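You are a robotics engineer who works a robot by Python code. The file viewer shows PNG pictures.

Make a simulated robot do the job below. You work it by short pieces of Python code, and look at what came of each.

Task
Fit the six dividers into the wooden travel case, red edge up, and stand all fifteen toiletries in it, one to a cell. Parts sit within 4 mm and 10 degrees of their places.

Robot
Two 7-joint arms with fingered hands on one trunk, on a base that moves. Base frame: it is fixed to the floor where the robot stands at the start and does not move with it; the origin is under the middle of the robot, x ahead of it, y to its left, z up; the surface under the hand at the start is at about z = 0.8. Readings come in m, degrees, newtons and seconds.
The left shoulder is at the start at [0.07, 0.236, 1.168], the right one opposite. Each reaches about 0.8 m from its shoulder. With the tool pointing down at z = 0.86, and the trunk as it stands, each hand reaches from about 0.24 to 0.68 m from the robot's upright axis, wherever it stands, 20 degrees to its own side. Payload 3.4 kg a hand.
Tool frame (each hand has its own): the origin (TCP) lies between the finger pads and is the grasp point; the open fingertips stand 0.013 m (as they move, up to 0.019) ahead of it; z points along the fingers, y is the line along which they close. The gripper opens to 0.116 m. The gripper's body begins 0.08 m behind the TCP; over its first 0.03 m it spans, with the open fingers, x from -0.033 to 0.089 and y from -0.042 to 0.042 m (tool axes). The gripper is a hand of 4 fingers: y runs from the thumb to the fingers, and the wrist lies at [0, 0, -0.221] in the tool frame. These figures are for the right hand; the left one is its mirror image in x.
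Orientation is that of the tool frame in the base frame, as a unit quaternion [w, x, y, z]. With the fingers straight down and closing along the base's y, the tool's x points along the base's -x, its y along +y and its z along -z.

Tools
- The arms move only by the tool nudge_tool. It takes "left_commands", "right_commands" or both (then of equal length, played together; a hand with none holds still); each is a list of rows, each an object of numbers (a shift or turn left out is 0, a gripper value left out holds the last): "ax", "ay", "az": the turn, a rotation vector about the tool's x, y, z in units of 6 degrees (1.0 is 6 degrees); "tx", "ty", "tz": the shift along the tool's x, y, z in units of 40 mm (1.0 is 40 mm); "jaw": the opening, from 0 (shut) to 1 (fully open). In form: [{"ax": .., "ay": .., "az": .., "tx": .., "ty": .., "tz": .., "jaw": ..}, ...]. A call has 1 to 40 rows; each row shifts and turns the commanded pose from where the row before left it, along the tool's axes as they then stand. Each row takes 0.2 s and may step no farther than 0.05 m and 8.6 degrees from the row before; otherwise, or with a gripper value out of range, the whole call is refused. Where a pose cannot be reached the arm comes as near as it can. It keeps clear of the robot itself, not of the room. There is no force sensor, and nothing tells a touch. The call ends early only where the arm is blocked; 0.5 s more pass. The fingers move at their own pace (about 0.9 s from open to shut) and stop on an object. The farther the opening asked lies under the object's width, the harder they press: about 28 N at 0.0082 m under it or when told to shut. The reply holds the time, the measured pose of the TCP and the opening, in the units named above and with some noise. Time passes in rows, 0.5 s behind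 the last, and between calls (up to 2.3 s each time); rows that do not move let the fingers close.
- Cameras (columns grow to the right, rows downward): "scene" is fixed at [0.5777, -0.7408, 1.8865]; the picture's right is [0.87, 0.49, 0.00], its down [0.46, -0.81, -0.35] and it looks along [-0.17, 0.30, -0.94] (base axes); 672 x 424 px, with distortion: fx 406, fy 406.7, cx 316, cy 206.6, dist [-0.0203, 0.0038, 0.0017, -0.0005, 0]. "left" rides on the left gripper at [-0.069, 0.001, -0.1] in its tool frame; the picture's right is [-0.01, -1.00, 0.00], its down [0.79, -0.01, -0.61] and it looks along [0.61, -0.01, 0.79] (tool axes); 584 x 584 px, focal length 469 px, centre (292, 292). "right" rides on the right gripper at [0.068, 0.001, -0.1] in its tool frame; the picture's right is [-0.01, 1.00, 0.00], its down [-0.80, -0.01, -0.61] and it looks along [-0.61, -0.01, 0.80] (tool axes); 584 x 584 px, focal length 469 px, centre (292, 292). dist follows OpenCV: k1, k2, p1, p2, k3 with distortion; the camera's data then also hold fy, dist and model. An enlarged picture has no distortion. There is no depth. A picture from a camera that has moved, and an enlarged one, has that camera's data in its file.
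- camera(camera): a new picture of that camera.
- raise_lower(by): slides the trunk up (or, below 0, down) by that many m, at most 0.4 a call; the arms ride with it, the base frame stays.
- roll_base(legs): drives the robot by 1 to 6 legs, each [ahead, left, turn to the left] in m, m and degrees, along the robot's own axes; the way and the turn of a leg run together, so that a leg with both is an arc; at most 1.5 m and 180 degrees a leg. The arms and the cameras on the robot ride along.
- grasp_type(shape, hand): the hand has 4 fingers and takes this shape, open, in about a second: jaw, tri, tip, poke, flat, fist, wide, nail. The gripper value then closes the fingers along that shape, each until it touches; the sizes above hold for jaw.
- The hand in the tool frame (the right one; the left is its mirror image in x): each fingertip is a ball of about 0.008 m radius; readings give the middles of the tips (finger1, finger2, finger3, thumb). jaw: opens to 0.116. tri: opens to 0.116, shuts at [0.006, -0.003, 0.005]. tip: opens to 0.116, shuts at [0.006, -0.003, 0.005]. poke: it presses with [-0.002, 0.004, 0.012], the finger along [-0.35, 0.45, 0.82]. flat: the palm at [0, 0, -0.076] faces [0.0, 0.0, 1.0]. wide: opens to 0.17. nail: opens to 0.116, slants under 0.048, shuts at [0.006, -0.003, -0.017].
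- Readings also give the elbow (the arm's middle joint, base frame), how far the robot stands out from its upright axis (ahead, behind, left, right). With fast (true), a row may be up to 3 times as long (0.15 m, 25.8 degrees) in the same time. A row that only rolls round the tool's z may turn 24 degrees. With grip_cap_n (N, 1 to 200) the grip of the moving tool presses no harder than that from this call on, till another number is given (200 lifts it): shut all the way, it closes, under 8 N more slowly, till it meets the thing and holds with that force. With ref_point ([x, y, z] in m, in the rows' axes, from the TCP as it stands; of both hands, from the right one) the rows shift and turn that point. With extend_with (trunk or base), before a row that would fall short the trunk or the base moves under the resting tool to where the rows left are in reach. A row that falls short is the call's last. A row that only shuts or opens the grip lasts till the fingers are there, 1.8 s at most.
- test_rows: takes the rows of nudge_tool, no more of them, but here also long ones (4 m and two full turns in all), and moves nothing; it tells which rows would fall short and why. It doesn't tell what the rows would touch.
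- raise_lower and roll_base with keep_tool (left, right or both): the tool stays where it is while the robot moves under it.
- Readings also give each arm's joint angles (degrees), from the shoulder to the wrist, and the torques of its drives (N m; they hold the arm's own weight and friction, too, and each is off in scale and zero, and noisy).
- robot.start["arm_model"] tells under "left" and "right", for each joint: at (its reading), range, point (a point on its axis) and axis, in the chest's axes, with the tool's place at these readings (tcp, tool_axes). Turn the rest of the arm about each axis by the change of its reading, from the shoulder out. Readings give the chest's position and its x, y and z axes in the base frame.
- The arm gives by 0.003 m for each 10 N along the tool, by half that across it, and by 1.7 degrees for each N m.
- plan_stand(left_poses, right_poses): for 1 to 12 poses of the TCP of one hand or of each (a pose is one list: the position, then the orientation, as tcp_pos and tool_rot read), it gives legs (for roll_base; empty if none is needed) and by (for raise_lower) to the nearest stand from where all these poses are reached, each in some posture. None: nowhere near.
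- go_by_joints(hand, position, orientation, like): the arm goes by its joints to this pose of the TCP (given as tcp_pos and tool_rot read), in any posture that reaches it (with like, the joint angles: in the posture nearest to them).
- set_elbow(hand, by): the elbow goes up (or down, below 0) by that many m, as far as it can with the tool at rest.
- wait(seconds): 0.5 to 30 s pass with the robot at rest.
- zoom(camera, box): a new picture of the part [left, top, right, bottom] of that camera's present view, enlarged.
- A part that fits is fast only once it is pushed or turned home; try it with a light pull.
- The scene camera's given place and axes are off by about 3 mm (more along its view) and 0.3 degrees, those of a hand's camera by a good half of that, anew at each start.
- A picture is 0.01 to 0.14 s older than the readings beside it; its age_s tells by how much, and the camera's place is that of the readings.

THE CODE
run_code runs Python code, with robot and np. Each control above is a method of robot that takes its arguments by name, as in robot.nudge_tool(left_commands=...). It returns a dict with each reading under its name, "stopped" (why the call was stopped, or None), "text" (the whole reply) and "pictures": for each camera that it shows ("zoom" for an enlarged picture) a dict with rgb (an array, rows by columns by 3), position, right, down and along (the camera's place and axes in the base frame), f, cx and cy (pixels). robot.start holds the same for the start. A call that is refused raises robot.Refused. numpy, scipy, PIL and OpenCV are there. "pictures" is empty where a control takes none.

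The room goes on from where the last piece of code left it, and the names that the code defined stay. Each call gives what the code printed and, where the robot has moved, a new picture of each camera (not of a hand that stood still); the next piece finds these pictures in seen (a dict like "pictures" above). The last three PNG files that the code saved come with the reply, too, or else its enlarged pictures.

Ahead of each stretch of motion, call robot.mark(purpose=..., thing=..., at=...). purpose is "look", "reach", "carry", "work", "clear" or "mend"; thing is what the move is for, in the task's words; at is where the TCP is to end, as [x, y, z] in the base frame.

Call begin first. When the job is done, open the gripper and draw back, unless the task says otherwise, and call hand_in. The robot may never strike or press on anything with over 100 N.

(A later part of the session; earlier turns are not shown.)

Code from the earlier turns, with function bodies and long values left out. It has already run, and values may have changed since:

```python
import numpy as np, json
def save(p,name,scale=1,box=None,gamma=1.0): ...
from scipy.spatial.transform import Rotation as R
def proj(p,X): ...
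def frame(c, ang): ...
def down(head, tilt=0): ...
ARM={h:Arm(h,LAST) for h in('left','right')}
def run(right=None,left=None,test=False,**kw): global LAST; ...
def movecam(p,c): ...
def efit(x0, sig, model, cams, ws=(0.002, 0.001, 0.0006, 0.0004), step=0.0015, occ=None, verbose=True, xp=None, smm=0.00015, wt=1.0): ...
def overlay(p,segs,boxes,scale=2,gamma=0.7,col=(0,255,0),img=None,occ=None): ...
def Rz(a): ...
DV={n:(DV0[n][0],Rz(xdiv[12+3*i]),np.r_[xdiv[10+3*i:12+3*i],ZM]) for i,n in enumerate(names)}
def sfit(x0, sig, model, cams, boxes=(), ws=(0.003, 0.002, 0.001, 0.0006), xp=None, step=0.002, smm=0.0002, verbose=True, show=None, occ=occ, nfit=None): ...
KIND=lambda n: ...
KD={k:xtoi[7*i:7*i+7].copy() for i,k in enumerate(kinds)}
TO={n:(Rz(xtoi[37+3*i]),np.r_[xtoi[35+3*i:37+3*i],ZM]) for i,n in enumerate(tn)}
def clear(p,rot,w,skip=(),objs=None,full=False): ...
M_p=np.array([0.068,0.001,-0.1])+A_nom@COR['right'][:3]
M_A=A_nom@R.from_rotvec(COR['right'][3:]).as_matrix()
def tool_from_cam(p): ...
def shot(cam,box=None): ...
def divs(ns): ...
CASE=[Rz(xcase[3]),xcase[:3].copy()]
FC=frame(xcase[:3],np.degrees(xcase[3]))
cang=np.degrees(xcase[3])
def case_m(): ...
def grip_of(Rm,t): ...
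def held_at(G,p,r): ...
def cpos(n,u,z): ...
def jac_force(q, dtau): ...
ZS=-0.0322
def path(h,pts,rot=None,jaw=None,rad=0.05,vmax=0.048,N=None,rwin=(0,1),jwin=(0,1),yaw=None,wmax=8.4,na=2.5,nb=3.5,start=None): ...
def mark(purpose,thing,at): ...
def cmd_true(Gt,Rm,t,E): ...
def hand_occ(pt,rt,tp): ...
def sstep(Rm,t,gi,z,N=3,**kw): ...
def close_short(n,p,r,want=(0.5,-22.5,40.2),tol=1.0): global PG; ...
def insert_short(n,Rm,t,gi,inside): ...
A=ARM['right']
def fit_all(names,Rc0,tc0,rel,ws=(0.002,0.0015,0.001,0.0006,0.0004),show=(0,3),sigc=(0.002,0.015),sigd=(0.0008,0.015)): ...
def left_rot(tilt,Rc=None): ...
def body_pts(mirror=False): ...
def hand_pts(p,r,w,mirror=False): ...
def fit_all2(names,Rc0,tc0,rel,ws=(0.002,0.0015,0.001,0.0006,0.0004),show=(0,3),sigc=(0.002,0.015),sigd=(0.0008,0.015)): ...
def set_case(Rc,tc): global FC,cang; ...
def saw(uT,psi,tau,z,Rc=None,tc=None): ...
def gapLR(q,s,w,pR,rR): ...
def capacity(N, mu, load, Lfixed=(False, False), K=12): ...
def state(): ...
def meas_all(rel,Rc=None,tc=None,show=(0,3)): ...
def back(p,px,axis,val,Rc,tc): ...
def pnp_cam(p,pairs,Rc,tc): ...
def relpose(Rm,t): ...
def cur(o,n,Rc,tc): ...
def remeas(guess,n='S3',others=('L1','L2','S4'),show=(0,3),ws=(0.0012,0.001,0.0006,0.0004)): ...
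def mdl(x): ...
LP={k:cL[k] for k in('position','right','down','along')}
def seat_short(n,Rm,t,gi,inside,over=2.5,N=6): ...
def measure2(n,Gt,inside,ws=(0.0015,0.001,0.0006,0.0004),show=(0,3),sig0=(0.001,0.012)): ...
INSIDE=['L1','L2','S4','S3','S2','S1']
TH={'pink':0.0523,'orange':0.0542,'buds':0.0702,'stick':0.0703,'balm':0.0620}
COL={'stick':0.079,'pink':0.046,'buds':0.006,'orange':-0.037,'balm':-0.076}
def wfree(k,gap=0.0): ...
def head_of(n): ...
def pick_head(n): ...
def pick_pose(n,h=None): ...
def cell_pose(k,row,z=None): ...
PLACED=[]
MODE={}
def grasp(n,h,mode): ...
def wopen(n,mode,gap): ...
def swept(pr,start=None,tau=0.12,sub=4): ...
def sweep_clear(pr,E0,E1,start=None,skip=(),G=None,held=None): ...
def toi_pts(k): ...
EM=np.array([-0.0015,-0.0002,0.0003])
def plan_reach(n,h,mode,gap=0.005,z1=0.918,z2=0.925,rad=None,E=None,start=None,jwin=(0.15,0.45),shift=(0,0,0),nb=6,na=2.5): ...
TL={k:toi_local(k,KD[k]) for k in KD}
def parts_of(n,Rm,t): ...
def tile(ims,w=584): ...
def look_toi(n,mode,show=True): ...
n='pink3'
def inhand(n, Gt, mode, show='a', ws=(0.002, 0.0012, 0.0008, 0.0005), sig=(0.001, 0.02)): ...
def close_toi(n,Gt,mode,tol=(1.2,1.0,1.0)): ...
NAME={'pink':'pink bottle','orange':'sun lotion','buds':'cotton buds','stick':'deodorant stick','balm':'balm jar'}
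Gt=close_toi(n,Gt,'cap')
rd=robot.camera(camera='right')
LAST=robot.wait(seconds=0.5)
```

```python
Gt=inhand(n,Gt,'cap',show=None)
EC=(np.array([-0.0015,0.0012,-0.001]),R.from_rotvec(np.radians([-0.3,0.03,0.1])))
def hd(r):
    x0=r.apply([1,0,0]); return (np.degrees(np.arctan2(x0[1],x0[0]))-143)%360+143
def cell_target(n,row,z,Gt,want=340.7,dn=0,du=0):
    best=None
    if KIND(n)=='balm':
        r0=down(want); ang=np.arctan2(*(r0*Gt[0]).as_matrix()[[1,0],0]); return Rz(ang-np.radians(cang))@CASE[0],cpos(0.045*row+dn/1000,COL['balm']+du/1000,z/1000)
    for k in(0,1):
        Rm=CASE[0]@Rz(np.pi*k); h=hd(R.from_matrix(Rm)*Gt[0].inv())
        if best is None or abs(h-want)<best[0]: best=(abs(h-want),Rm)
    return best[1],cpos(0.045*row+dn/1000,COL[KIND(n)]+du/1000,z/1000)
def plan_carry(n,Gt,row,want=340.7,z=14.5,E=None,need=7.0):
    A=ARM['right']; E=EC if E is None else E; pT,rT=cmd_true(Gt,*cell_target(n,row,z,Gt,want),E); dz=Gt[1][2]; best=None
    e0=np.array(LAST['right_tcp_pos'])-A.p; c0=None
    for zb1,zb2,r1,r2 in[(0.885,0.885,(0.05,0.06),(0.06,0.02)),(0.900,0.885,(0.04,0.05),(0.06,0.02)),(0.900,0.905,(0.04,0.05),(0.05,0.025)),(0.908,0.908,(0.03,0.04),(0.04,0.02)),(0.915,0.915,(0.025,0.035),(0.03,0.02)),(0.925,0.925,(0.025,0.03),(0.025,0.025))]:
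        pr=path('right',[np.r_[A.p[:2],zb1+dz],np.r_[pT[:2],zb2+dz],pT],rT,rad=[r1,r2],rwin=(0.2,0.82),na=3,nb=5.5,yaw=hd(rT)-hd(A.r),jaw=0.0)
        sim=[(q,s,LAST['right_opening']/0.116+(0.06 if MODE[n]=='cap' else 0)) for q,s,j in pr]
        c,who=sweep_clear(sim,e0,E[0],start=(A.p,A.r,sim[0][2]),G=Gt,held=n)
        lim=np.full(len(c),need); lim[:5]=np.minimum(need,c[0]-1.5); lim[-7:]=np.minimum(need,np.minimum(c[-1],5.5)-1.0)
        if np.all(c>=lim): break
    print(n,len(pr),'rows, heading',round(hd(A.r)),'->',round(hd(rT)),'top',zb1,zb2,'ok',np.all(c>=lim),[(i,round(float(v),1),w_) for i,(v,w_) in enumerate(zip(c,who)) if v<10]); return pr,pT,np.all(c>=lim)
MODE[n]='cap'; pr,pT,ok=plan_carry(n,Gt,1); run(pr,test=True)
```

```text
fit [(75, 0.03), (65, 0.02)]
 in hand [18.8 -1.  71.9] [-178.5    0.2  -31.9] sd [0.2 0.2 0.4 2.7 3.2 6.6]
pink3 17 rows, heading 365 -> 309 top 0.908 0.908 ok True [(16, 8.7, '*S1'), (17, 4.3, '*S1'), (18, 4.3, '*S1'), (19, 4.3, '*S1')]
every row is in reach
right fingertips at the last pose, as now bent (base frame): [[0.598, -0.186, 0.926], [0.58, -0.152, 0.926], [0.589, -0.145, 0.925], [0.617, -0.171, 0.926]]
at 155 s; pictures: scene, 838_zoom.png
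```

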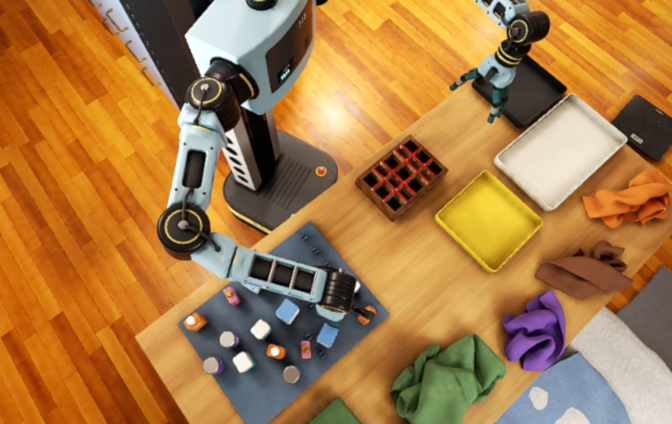

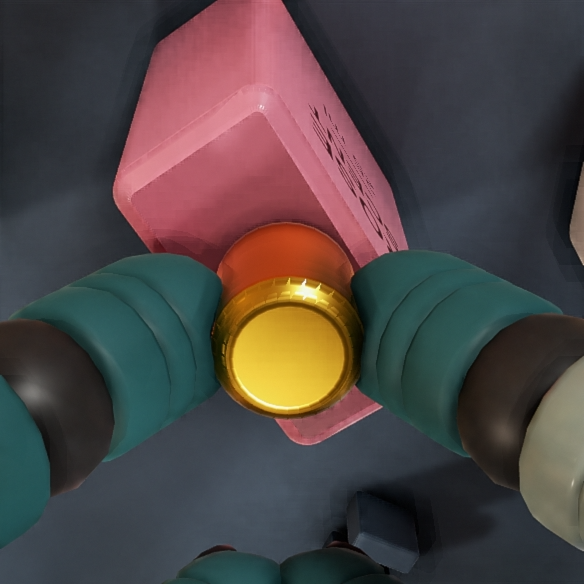

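```python
def box_of(n,Rm,t,g=0.001):
    k=KIND(n); a_,b_,r_,h_,bev,cr,ch=KD[k]; b_=a_ if k=='balm' else b_
    out=[(Rm,t+Rm@[0,0,h_/2],np.array([a_+g,b_+g,h_/2+g]))]
    if k in('pink','orange'): out.append((Rm,t+Rm@[0,0,(h_+ch)/2],np.array([cr+g,cr+g,(ch-h_)/2+g])))
    return out
def zbox(cam,X,pad,p0=None):
    p0=p0 or shot(cam); a_=proj(p0,np.array(X)); H,W=p0['rgb'].shape[:2]; c=(a_.min(0)+a_.max(0))/2; hw=max((a_.max(0)-a_.min(0))[0]/2,(a_.max(0)-a_.min(0))[1]/2*W/H)+pad; hw=max(hw,W/12); hh=hw*H/W
    c=np.clip(c,[hw,hh],[W-hw,H-hh]); return [c[0]-hw,c[1]-hh,c[0]+hw,c[1]+hh]
def move_case(x):
    global cang,FC
    T=Rz(x[2]); c0=CASE[1].copy(); f=lambda Rm,t:(T@Rm,c0+[x[0],x[1],0]+T@(t-c0))
    for k in INSIDE: DV[k]=(DV[k][0],*f(*DV[k][1:]))
    for k in PLACED: TO[k]=f(*TO[k])
    CASE[0],CASE[1]=f(*CASE); cang=np.degrees(np.arctan2(CASE[0][1,0],CASE[0][0,0])); FC=frame(CASE[1],cang)
def case_cams(extra,right=True,ws=(0.0025,0.0015,0.001,0.0005)):
    global LP
    A=ARM['right']; oc=hand_occ(np.array(LAST['right_tcp_pos']),A.r,np.array(LAST['right_fingertips']))
    gR=[shot('right')] if right else []; gL=[{**shot('left',[165,170,425,430]),**LP}]; gS=[shot('scene',[348,130,460,200]),shot('scene',[348,160,460,230])]
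    S0,B0=case_m(); Sd,Bd=divs(INSIDE); S0=np.concatenate([S0,Sd]); B0=B0+Bd+[b for m in PLACED for b in box_of(m,*TO[m],0.0018)]+extra; c0=CASE[1].copy()
    mdl=lambda x:((S0-c0)@Rz(x[2]).T+c0+[x[0],x[1],0],B0)
    cams=lambda x:[movecam(q,x[3:9]) for q in gR]+[movecam(q,x[9:15]) for q in gL]+gS
    x,sd=efit(np.zeros(15),[.0006,.0006,.004]+[.0012]*3+[.0025]*3+[.0005]*3+[.001]*3,mdl,cams,ws=ws,occ=oc,step=0.003)
    C=cams(x); print(' case',np.round(x[:2]*1000,2),round(np.degrees(x[2]),2),'right cam',np.round(x[3:9]*1000,1),'left',np.round(x[9:]*1000,1)); M=mdl(x)
    move_case(x); LP={k:C[len(gR)][k] for k in LP}; return C,M,oc
def measure_toi(n,Gt,row,show=True,held=True,guess=None):
    A=ARM['right']; mode=MODE[n]
    if held: Gt=inhand(n,Gt,mode,show=None,ws=(0.003,0.002,0.0012,0.0008,0.0005),sig=(0.001,0.03)); Rm,t=held_at(Gt,np.array(LAST['right_tcp_pos'])+[0,0,0.001],A.r)
    else: Rm,t=guess
    C,M,oc=case_cams(box_of(n,Rm,t,0.003)); p,r=tool_from_cam(C[0])
    if held: Rm,t=held_at(Gt,p,r)
    V=np.concatenate([q[0] for q in parts_of(n,Rm,t)]); cR={k:C[0][k] for k in LP}
    pics=[C[0],{**shot('right',[172,60,412,300] if mode=='cap' else [142,80,442,380]),**cR},{**shot('left',zbox('left',V,12)),**LP},shot('scene',zbox('scene',V,4))]
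    piv=np.array([0,0,0.035])
    def pose(x): R2=Rm@R.from_rotvec(x[3:6]).as_matrix(); return R2,t+Rm@x[:3]+Rm@piv-R2@piv
    rest=[q for m in PLACED if m!=n for q in parts_of(m,*TO[m])]; bx=case_m()[1]+divs(INSIDE)[1]
    x,sd,ims=sfit(np.zeros(12),[.001]*3+[.012,.012,.02 if KIND(n)!='balm' else 1e-4]+[.0003]*3+[.001]*3,lambda x:parts_of(n,*pose(x))+rest,lambda x:[movecam(q,x[6:]) for q in pics[:2]]+pics[2:],boxes=bx,ws=(0.0015,0.001,0.0006),occ=oc,nfit=len(TL[KIND(n)]),step=0.0015,show=[1,2,3] if show else None)
    Rm,t=pose(x); p,r=tool_from_cam(movecam(pics[0],x[6:])); G=(r.inv()*R.from_matrix(Rm),r.inv().apply(t-p))
    off=CASE[0].T@(t-cpos(0.045*row,COL[KIND(n)],0))*1000; Rc=CASE[0].T@Rm; yw=(np.degrees(np.arctan2(Rc[1,0],Rc[0,0]))+90)%180-90
    print(' ',n,'bottom off cell',np.round(off,1),'lean n,u',np.round(np.degrees(Rc[:2,2]),1),'yaw',round(yw,1),'| change',np.round(x[:3]*1000,1),np.round(np.degrees(x[3:6]),1),'true-cmd',np.round((p-A.p)*1000,1),'in hand',np.round(G[1]*1000,1),np.round(G[0].as_euler('xyz',degrees=True),1))
    if show: save(tile([overlay(C[0],*M,occ=oc)]+ims,440),'a')
    return Rm,t,G,(p-A.p,r*A.r.inv())
mark('carry','toiletry (pink bottle)',pT); run(pr)
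Rm,t,Gt,En=measure_toi(n,Gt,1)
```

```text
right rows 17 t 159.4 cmd [ 0.5983 -0.1635  0.9314] err mm [-4.3  0.1 -1.1] deg [-0.27 -0.06  0.11] open 0.0073 q [96.7, 2.2, -103.5, 64.3, -78.4, 82.5, 21.8] tau [19.22, 0.39, 3.94, -1.21, 0.08, -0.02, -0.02]
fit [(76, 0.03), (66, 0.05)]
 in hand [19.1 -1.  71.8] [-178.7    0.3  -32.1] sd [0.2 0.2 0.4 2.9 3.2 6.7]
fit [(363, 0.07), (725, 0.1), (725, 0.16), (761, 0.12)]
 case [-0.03 -0.01] -0.0 right cam [0.4 0.6 0.6 1.2 0.4 1.1] left [-0.1 -1.  -0.9 -0.3 -0.3 -0.5]
fit [(76, 0.06), (66, 0.04), (105, 0.03), (106, 0.09)]
  pink3 bottom off cell [-1.8 -1.7 14.7] lean n,u [-0.1  0.5] yaw 0.0 | change [-0.   0.  -0.5] [-0.1  0.  -0.1] true-cmd [-4.   0.5 -0.6] in hand [19.  -1.  72.1] [-178.8    0.3  -31.9]
at 159 s; pictures: scene, right, a.png
```

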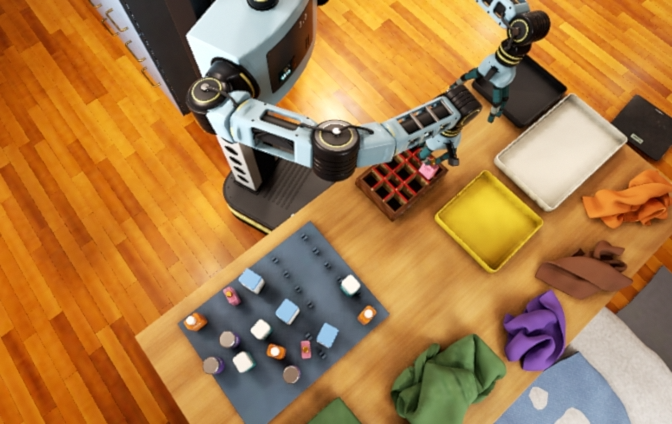

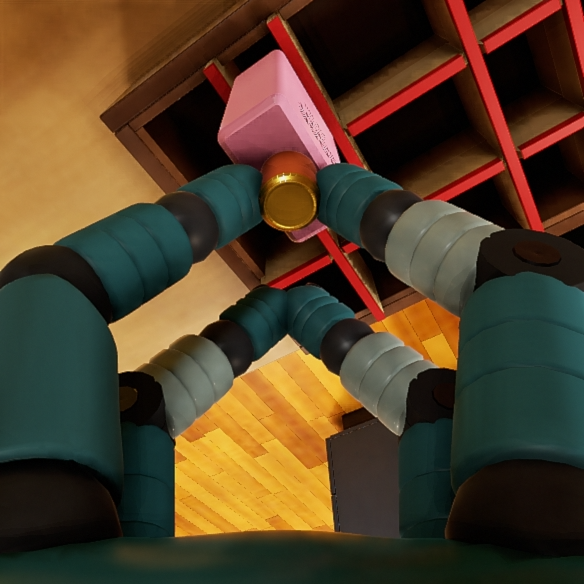

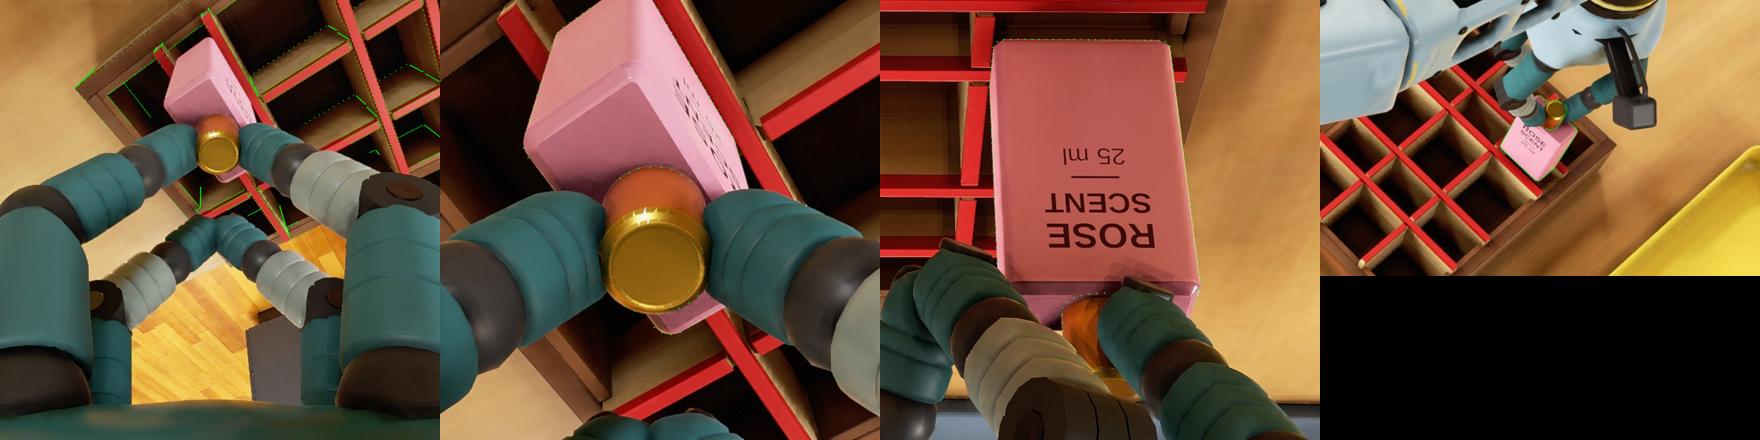

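```python
import inspect
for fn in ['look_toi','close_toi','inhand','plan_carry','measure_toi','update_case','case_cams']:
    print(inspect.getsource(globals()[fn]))
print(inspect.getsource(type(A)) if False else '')
print(EM,EC,Gt,En,A.p,A.jaw, hd(A.r))
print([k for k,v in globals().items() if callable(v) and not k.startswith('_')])
```

```text
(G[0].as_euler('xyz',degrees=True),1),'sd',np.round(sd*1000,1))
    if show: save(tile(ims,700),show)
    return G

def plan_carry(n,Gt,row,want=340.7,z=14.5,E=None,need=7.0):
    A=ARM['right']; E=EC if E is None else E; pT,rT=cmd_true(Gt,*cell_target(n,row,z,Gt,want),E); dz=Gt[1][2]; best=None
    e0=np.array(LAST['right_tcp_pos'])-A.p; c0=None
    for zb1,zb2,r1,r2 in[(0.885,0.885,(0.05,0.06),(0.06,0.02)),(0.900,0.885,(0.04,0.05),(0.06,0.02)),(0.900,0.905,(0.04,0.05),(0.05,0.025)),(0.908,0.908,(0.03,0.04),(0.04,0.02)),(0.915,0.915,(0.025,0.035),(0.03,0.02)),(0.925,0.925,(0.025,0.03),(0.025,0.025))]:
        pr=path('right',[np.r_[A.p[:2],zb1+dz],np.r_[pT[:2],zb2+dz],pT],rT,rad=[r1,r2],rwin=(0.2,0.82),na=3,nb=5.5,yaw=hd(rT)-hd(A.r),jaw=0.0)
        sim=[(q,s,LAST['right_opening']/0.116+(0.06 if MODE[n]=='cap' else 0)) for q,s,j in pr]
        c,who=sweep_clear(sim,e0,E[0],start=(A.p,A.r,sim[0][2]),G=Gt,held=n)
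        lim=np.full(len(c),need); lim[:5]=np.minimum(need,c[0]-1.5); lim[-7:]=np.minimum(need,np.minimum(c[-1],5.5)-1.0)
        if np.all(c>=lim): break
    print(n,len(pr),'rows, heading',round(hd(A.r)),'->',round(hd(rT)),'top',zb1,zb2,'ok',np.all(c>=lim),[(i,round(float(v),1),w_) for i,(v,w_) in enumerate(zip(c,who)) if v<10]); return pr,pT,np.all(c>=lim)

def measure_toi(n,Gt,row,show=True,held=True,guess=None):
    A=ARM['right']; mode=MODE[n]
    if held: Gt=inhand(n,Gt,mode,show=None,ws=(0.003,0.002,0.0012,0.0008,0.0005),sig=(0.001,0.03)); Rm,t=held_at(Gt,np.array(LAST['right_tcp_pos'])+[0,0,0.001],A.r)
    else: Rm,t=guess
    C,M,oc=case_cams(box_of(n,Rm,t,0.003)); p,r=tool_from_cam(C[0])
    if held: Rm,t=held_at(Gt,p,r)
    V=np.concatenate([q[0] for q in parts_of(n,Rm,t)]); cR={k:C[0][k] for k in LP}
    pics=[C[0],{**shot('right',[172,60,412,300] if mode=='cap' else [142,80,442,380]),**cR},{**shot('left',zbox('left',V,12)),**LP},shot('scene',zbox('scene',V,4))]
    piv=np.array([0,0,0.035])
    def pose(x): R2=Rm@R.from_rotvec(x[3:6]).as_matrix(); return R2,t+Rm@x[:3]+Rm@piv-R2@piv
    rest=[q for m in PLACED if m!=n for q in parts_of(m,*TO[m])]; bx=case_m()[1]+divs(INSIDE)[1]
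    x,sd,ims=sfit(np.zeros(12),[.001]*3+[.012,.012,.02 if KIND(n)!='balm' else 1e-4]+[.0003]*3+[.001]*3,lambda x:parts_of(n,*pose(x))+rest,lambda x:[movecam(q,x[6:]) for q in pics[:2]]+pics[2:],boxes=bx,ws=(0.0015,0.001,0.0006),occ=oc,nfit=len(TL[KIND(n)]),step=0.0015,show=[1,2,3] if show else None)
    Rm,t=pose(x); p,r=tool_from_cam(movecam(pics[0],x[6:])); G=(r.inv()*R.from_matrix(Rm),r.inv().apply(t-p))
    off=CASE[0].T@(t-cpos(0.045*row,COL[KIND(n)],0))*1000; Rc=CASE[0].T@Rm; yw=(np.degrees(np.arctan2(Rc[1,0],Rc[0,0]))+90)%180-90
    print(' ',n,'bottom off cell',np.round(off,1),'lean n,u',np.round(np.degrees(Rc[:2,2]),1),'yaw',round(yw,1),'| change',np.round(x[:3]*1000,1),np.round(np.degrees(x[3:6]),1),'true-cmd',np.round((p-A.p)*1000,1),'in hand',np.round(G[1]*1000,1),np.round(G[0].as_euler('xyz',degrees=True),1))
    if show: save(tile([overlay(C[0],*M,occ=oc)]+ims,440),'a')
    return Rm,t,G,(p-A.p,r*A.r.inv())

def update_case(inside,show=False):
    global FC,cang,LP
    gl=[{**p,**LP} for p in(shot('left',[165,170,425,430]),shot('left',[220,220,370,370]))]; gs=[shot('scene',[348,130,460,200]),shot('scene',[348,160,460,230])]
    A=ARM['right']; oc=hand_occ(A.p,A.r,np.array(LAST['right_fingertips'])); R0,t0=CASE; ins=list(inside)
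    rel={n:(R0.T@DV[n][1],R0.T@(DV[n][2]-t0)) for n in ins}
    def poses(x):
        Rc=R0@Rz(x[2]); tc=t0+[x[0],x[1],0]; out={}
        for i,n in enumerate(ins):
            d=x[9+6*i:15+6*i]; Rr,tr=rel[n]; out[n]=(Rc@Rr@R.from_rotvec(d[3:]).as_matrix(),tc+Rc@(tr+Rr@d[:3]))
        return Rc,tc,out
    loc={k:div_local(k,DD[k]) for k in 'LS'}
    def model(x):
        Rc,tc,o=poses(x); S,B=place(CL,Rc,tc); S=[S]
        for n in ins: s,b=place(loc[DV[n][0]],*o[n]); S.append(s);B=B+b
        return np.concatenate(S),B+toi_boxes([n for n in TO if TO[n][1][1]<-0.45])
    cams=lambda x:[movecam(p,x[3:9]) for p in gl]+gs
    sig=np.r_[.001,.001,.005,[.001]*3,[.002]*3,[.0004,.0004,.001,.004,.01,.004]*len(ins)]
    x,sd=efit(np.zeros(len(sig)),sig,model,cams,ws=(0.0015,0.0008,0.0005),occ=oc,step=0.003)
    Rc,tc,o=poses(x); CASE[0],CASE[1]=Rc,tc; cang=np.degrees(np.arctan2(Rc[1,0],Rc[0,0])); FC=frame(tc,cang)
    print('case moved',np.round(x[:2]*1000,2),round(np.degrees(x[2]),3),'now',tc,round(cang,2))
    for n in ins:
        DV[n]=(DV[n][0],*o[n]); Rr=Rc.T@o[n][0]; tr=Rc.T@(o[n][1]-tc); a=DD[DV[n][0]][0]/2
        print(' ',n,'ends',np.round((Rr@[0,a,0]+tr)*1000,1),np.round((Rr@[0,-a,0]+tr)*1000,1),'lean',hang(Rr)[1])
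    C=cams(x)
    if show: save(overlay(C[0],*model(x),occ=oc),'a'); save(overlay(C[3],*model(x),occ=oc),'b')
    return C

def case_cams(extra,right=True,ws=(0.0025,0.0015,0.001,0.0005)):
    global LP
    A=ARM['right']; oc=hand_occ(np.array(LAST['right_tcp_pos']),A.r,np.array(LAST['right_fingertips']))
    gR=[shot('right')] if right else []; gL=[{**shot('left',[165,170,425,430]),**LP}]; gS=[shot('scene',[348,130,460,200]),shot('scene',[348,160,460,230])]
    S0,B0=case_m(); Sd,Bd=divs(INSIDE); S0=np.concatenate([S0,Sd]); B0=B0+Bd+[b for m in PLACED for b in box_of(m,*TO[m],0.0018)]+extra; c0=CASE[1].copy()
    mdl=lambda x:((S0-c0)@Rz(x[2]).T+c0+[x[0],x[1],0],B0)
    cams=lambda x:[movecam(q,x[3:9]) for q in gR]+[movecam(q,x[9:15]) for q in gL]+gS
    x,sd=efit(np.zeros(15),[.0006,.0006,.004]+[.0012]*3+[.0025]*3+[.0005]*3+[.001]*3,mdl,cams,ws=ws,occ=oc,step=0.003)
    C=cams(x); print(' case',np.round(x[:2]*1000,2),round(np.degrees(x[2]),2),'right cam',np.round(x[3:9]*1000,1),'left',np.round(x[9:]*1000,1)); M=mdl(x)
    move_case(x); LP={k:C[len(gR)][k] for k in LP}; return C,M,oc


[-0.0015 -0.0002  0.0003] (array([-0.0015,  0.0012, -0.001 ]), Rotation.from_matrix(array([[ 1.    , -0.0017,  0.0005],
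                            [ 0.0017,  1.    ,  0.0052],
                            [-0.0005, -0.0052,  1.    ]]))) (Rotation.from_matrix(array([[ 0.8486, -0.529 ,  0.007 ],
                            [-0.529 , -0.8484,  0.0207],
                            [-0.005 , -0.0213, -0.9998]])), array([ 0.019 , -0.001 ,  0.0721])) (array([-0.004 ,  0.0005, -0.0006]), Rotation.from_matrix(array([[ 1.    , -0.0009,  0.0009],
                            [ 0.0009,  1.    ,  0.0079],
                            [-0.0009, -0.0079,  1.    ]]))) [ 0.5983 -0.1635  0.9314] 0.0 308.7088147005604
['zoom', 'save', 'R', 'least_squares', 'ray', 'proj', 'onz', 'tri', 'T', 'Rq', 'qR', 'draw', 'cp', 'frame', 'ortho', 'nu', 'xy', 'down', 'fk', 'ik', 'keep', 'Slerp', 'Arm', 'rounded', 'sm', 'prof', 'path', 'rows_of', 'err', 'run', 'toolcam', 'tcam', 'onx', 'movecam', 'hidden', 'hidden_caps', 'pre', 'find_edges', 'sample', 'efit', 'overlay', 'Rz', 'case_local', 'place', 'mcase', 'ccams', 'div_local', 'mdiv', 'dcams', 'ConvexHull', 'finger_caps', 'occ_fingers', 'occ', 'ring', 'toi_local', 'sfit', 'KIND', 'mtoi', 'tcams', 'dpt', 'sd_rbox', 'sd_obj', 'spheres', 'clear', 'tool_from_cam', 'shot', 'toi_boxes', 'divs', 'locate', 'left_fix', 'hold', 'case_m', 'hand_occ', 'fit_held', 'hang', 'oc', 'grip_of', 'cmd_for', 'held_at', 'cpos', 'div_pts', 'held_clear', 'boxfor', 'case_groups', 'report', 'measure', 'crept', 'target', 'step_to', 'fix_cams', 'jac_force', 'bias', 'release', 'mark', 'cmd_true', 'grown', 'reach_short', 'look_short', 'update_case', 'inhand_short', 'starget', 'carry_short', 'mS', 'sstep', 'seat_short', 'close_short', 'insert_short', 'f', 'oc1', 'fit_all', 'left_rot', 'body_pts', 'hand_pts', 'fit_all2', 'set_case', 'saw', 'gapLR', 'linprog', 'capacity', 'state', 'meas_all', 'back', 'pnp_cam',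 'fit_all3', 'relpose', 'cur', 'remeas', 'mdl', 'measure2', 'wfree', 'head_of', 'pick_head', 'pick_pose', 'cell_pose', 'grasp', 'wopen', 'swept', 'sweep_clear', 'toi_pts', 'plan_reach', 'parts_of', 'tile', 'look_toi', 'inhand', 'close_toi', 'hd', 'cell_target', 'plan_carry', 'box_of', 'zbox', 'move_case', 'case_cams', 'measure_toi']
at 159 s; pictures: none, as the robot has not moved
```

```python
save(shot('scene'),'a',scale=1.5); save(shot('right'),'b'); save(shot('left'),'c')
```

```text
at 159 s; pictures: a.png, b.png, c.png
```

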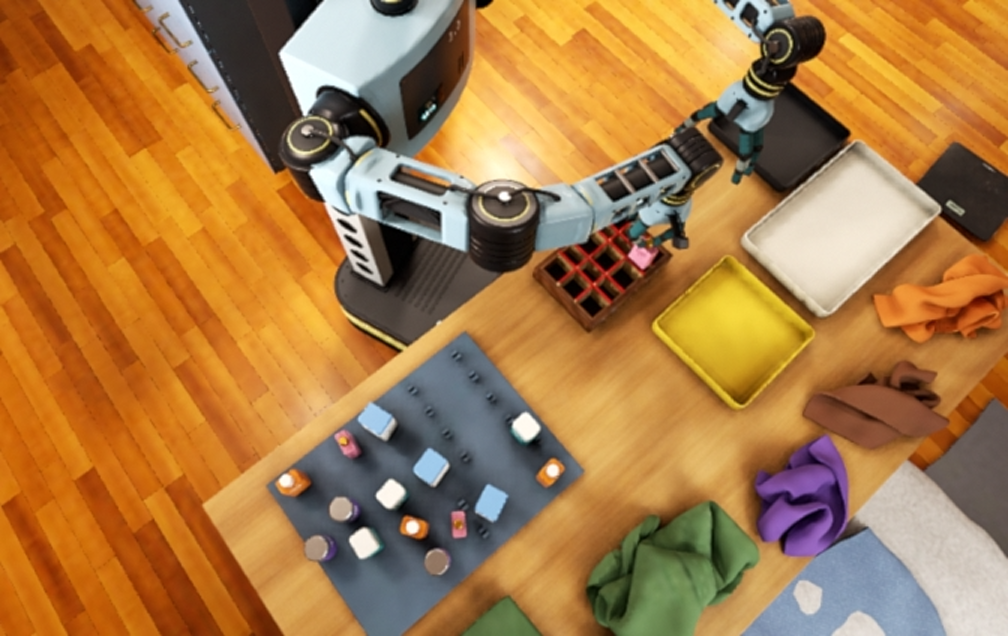

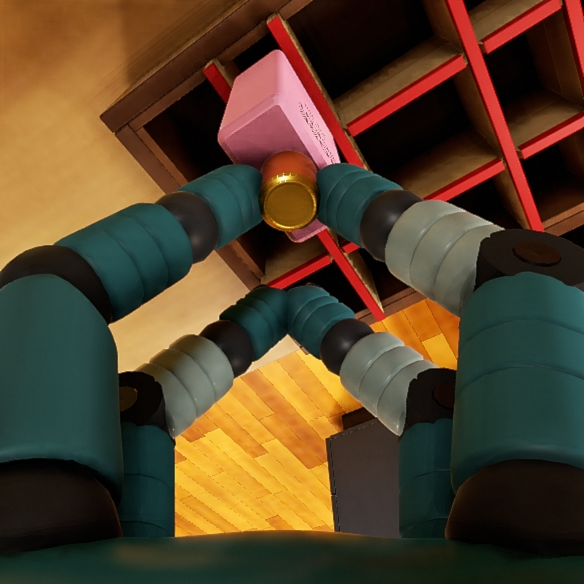

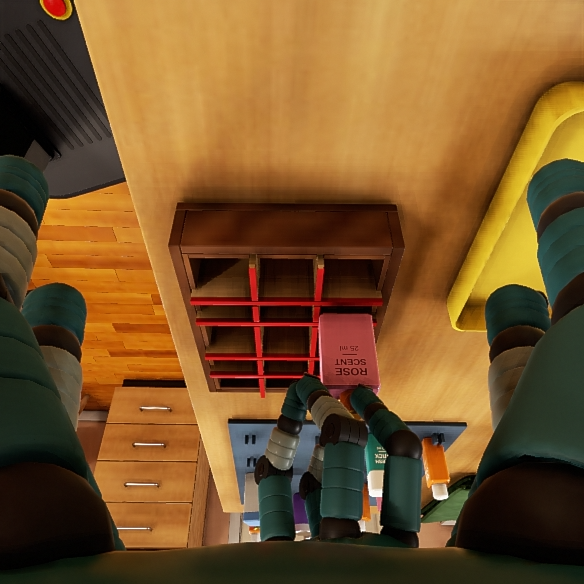

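```python
def enter_toi(n,Gt,row,z,E,want=340.7,N=3,dn=0,du=0):
    A=ARM['right']; pT,rT=cmd_true(Gt,*cell_target(n,row,z,Gt,want,dn,du),E); tau0=np.array(LAST['right_joint torques'])
    mark('carry','toiletry (%s)'%NAME[KIND(n)],pT-[0,0,z/1000-ZS])
    d=np.linalg.norm((pT-A.p)[:2]); mid=np.r_[pT[:2],A.p[2]-0.003]
    run(path('right',[mid,pT],rT,rad=0.003,N=N,rwin=(0,0.45),na=2,nb=2))
    print(' force',np.round(jac_force(LAST['right_joint angles'],np.array(LAST['right_joint torques'])-tau0),1))
E1=(np.array([-0.0028,0.0005,-0.0008]),En[1])
enter_toi('pink3',Gt,1,3.0,E1,want=310)
Rm,t,Gt,En=measure_toi('pink3',Gt,1)
```

```text
right rows 3 t 160.6 cmd [ 0.5994 -0.1631  0.9199] err mm [-3.9  1.1 -1.2] deg [-0.13 -0.02  0.22] open 0.0073 q [95.5, 2.2, -103.9, 64.1, -79.0, 81.0, 21.6] tau [18.26, 0.16, 3.7, -1.09, -0.03, -0.1, 0.04]
 force [-0.4 -0.3  1.8]
fit [(76, 0.04), (66, 0.06)]
 in hand [19.1 -1.  71.8] [-178.8    0.3  -32.1] sd [0.2 0.2 0.4 2.8 3.2 6.8]
fit [(304, 0.07), (684, 0.1), (662, 0.16), (720, 0.12)]
 case [-0. -0.] -0.0 right cam [-0.5  0.9  0.3 -0.4  2.1  0.9] left [-0.  -0.3 -0.1 -0.4 -0.   0.1]
fit [(76, 0.04), (66, 0.06), (67, 0.05), (79, 0.1)]
  pink3 bottom off cell [-0.9  0.4  4.1] lean n,u [ 0.1 -0.3] yaw -0.0 | change [0.  0.  0.1] [ 0.   0.1 -0.1] true-cmd [-3.7  1.  -0.1] in hand [19.1 -1.  71.7] [-178.8    0.2  -32. ]
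at 161 s; pictures: scene, right, a.png
```

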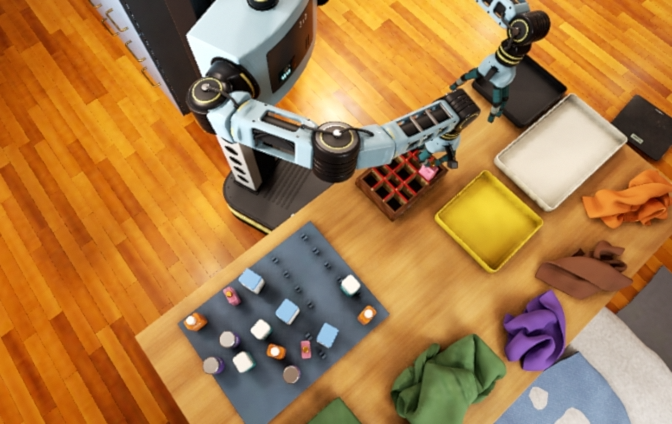

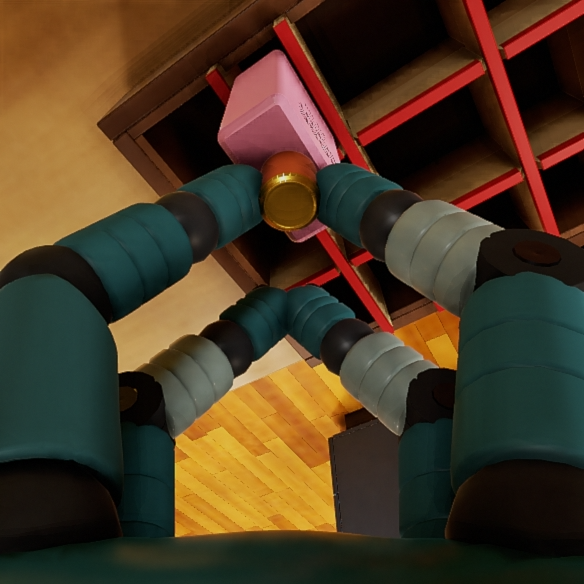

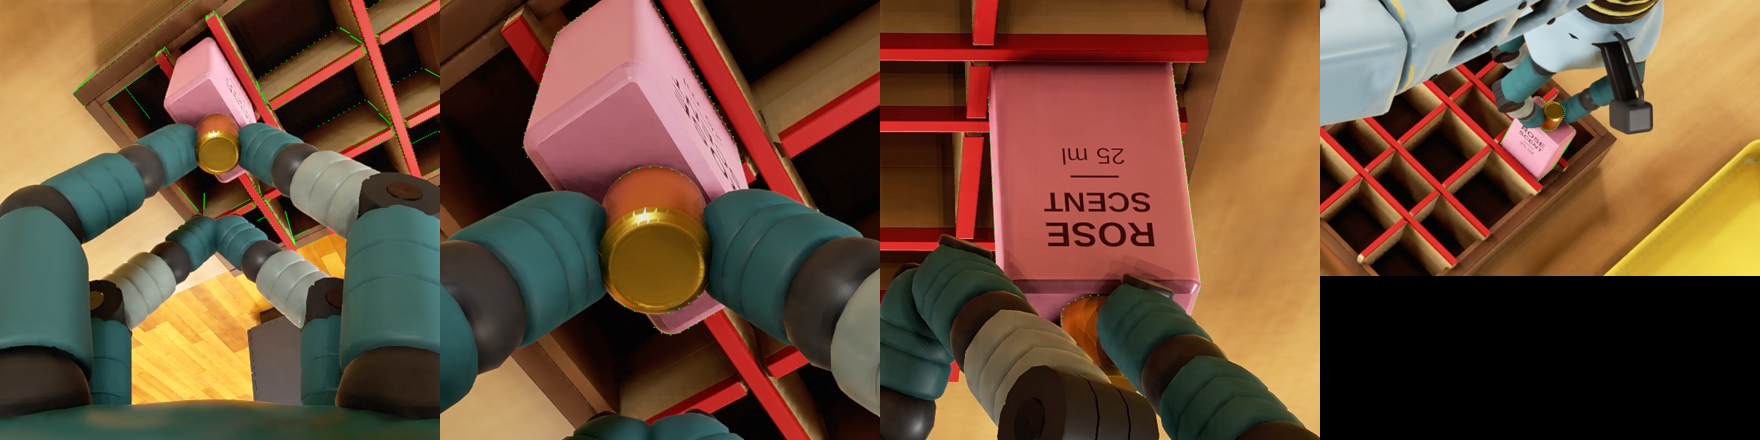

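```python
def seat_toi(n,Gt,row,E,want=340.7,N=5,dz=0.3,dn=0,du=0):
    A=ARM['right']; pT,rT=cmd_true(Gt,*cell_target(n,row,ZS*1000+dz,Gt,want,dn,du),E); tau0=np.array(LAST['right_joint torques'])
    mark('carry','toiletry (%s)'%NAME[KIND(n)],pT)
    run(path('right',[pT],rT,N=N,na=2,nb=3))
    F=jac_force(LAST['right_joint angles'],np.array(LAST['right_joint torques'])-tau0); print(' force',np.round(F,1)); return F
F=seat_toi('pink3',Gt,1,(np.array([-0.0035,0.0007,-0.0007]),En[1]),want=310)
Rm,t,Gt,En=measure_toi('pink3',Gt,1)
```

```text
right rows 5 t 162.0 cmd [ 0.5999 -0.1631  0.8845] err mm [-3.2 -0.2 -1.6] deg [-0.4  -0.13 -0.03] open 0.0073 q [91.9, 1.1, -106.0, 62.2, -81.0, 78.1, 21.2] tau [18.37, -0.08, 3.63, -0.74, 0.01, -0.1, 0.11]
 force [ 0.3 -0.2  0.1]
fit [(73, 0.09), (63, 0.06)]
 in hand [20.5 -0.3 71.4] [-179.8    0.9  -32.1] sd [0.2 0.2 0.5 2.9 3.7 7.7]
fit [(225, 0.07), (681, 0.1), (568, 0.16), (661, 0.12)]
 case [0.   0.01] 0.0 right cam [ 0.8 -0.4  0.7  0.2  1.7  1.2] left [ 0.1 -0.   0.  -0.   0.  -0.1]
fit [(34, 0.09), (34, 0.06), (21, 0.04), (49, 0.07)]
  pink3 bottom off cell [  1.   -2.2 -31.9] lean n,u [-0.4  1. ] yaw 0.2 | change [-0.3  0.1 -0.2] [0.3 0.4 0.1] true-cmd [-3.4 -0.4 -1. ] in hand [19.9 -0.4 71.6] [-179.5    0.5  -32.1]
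at 162 s; pictures: scene, right, a.png
```

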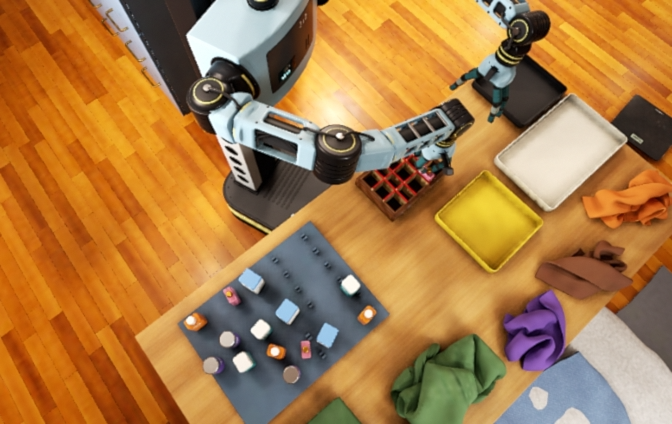

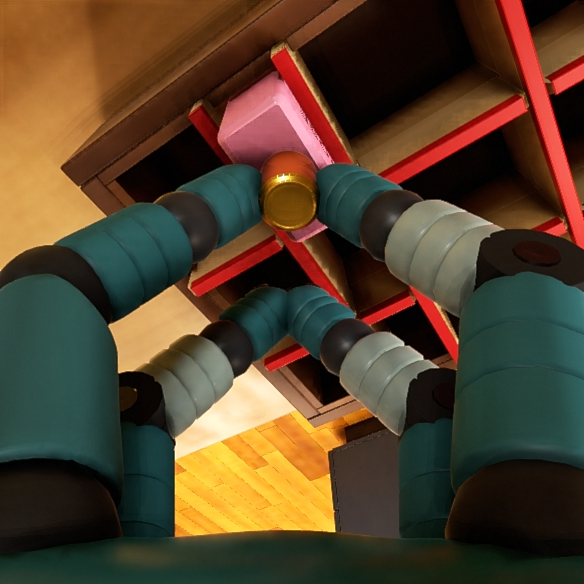

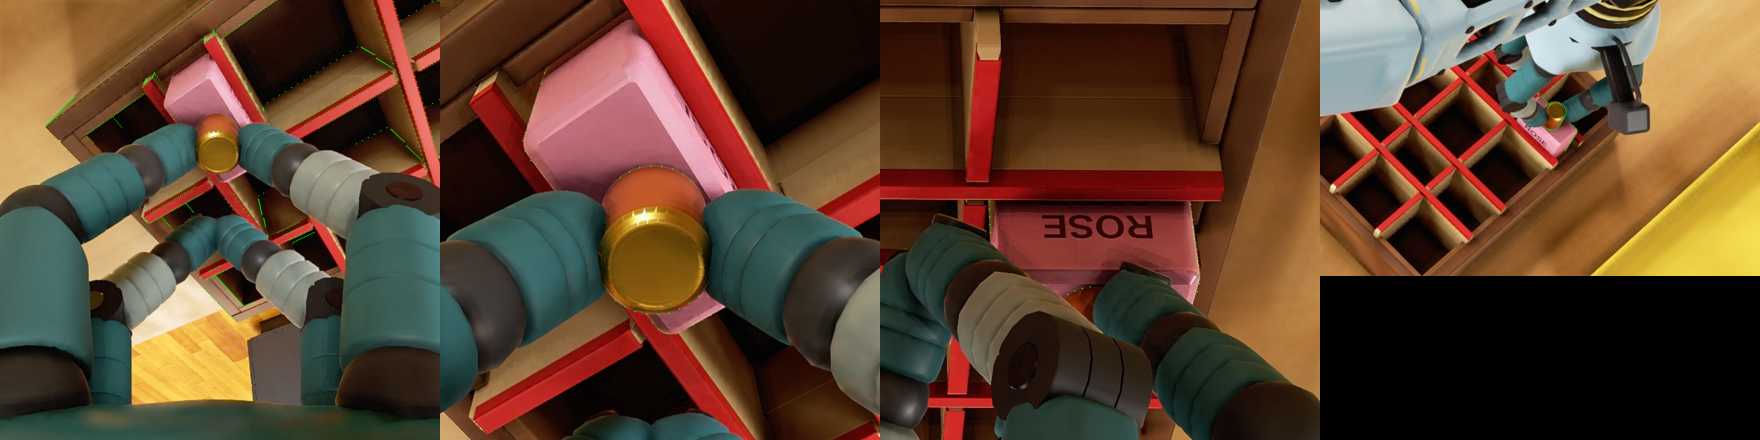

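```python
def put(n,row,Rm=None,t=None):
    k=KIND(n); Rc,tc=cell_pose(k,row)
    if Rm is not None:
        a=CASE[0].T@Rm; yw=np.arctan2(a[1,0],a[0,0]); Rc=CASE[0]@Rz(yw if k=='balm' else np.pi*np.round(yw/np.pi))
        top=t+Rm@[0,0,0.03]; o=np.clip(CASE[0].T@(top-tc),-0.0015,0.0015); tc=tc+CASE[0]@[o[0],o[1],0]
    TO[n]=(Rc,tc); ROW[n]=row
    if n not in PLACED: PLACED.append(n)
ROW={}
put('pink3',1,Rm,t)
def leave(n,nxt,h,mode,gapr=0.003,extra=0.0015,**kw):
    A=ARM['right']; w=wopen(n,MODE[n],gapr)+extra; st=(A.p,A.r,w/0.116)
    print('release opening',round(w*1000,1),clear(A.p+En[0],A.r,w-extra,full=True))
    pr,g,c=plan_reach(nxt,h,mode,start=st,**kw); return [st],pr,g,c
rel,pr,g,c=leave('pink3','pink2',310,'cap')
print([ (np.round(p,3).tolist(),round(hd(r)),round(j*116,1)) for p,r,j in pr])
_=run(rel+pr,test=True)
```

```text
release opening 22.2 {'pink3': 2.1, 'L2': 15.8, 'S1': 15.8, 'S2': 16.6}
pink2 18 rows; clearance [(0, np.float64(1.4), 'pink3'), (1, np.float64(1.4), 'pink3'), (2, np.float64(2.7), 'pink3'), (3, np.float64(11.1), 'pink3'), (16, np.float64(8.2), 'pink2'), (17, np.float64(5.1), 'pink2'), (18, np.float64(4.9), 'pink2'), (19, np.float64(5.1), 'pink2'), (20, np.float64(5.1), 'pink2')]
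[([0.6, -0.163, 0.894], 309, np.float64(22.2)), ([0.598, -0.177, 0.914], 309, np.float64(22.2)), ([0.593, -0.221, 0.919], 309, np.float64(22.2)), ([0.588, -0.266, 0.919], 309, np.float64(22.7)), ([0.583, -0.311, 0.92], 309, np.float64(23.4)), ([0.578, -0.356, 0.92], 309, np.float64(24.2)), ([0.573, -0.401, 0.921], 309, np.float64(24.9)), ([0.568, -0.446, 0.921], 309, np.float64(25.2)), ([0.563, -0.491, 0.922], 310, np.float64(25.2)), ([0.558, -0.536, 0.923], 310, np.float64(25.2)), ([0.553, -0.581, 0.923], 310, np.float64(25.2)), ([0.548, -0.626, 0.924], 310, np.float64(25.2)), ([0.544, -0.667, 0.924], 310, np.float64(25.2)), ([0.54, -0.701, 0.923], 310, np.float64(25.2)), ([0.537, -0.725, 0.915], 310, np.float64(25.2)), ([0.537, -0.729, 0.897], 310, np.float64(25.2)), ([0.537, -0.729, 0.886], 310, np.float64(25.2)), ([0.537, -0.729, 0.882], 310, np.float64(25.2))]
every row is in reach
right fingertips at the last pose, as now bent (base frame): [[0.538, -0.753, 0.879], [0.52, -0.718, 0.879], [0.528, -0.711, 0.879], [0.557, -0.737, 0.879]]
at 162 s; pictures: scene
```

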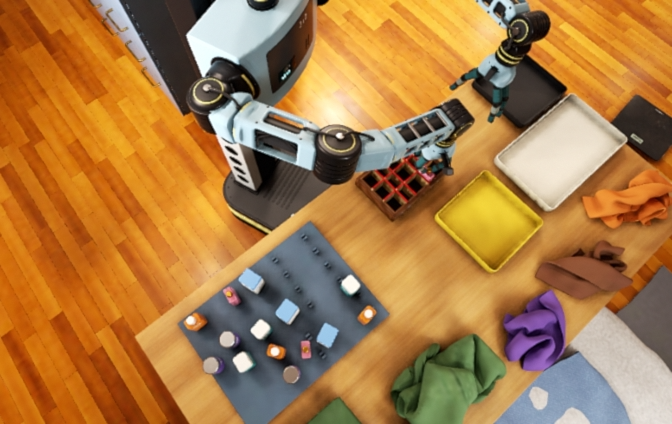

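```python
def fixjaw(pr,j0,q=0.0032/0.116):
    out=[];j=j0;jT=pr[-1][2]
    if abs(jT-j0)<q: return [(p,r,j0) for p,r,_ in pr]
    for p,r,jj in pr:
        if abs(jj-j)>=q or (jj==jT and jj!=j): j=jT if abs(jT-jj)<q else jj
        out.append((p,r,j))
    return out
def plan_reach(n,h,mode,gap=0.005,z1=0.918,z2=0.925,rad=None,E=None,start=None,jwin=(0.15,0.45),shift=(0,0,0),nb=6,na=2.5,E0=None):
    A=ARM['right']; E=EM if E is None else np.array(E); g,s=grasp(n,h,mode); g=g+shift; gc=g-E; rot=R.from_rotvec(np.radians([0.1,-0.05,-0.1]))*s
    st=(A.p,A.r,A.jaw) if start is None else start; x0=st[1].apply([1,0,0]); h0=(np.degrees(np.arctan2(x0[1],x0[0]))-143)%360+143
    rad=rad or [(max(z1-st[0][2]-0.014,0.008),0.05),(0.05,max(z2-gc[2]-0.022,0.008))]
    pr=path('right',[np.r_[st[0][:2],z1],np.r_[gc[:2],z2],gc],rot,jaw=(wopen(n,mode,gap)+0.0010)/0.116,rad=rad,rwin=(0.08,0.78),jwin=jwin,start=st,nb=nb,na=na,yaw=h-h0)
    pr=fixjaw(pr,st[2]); sm_=lambda q:(q[0],q[1],q[2]-0.001/0.116)
    c,who=sweep_clear([sm_(q) for q in pr],En[0] if E0 is None else E0,E,start=sm_(st))
    print(n,len(pr),'rows; jaw',round(pr[-1][2]*116,1),'clearance',[(i,round(float(v),1),w_) for i,(v,w_) in enumerate(zip(c,who)) if v<12]); return pr,g,c
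def go_next(n,nxt,rel,pr,g):
    mark('clear','toiletry (%s)'%NAME[KIND(n)],ARM['right'].p); run(rel)
    mark('reach','toiletry (%s)'%NAME[KIND(nxt)],g); run(pr)
rel,pr,g,c=leave('pink3','pink2',310,'cap',gapr=0.0048)
if c.min()>1.5:
    go_next('pink3','pink2',rel,pr,g)
    p,r,Gt=look_toi('pink2','cap'); save(shot('left',[165,170,425,430]),'b')
```

```text
release opening 25.8 {'pink3': 3.0, 'L2': 15.7, 'S1': 15.8, 'S2': 16.7}
pink2 18 rows; jaw 25.8 clearance [(0, 3.2, 'pink3'), (1, 3.8, 'pink3'), (2, 4.8, 'pink3'), (3, 10.3, 'pink3'), (16, 8.0, 'pink2'), (17, 5.1, 'pink2'), (18, 5.0, 'pink2'), (19, 5.1, 'pink2'), (20, 5.1, 'pink2')]
right rows 1 t 163.1 cmd [ 0.5999 -0.1631  0.8845] err mm [-3.2 -0.3 -1.4] deg [-0.4  -0.13 -0.03] open 0.0276 q [91.9, 1.2, -106.0, 62.3, -81.1, 78.1, 21.2] tau [18.66, -0.94, 3.61, -1.18, 0.08, -0.08, -0.01]
right rows 18 t 167.8 cmd [ 0.5367 -0.7295  0.8821] err mm [-1.3 -0.2  1.3] deg [-0.04 -0.1   0.2 ] open 0.0276 q [101.1, 76.6, -115.6, 74.7, -83.4, 76.1, -43.2] tau [10.47, -2.96, 4.12, -0.22, 0.08, -0.1, 0.07]
fit [(290, 0.07), (109, 0.04)]
cam [-0.   0.7  0.5  1.5  0.4  1.9] obj [-0.05 -0.12] -0.26 true-cmd [-1.8 -0.4  1.7] in hand [18.9  0.  74.2] [179.8  -0.1   5.3] {'buds3': 5.5, 'pink2': 6.5, 'orange2': 22.0, 'buds2': 22.1}
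at 168 s; pictures: scene, right, a.png, b.png
```

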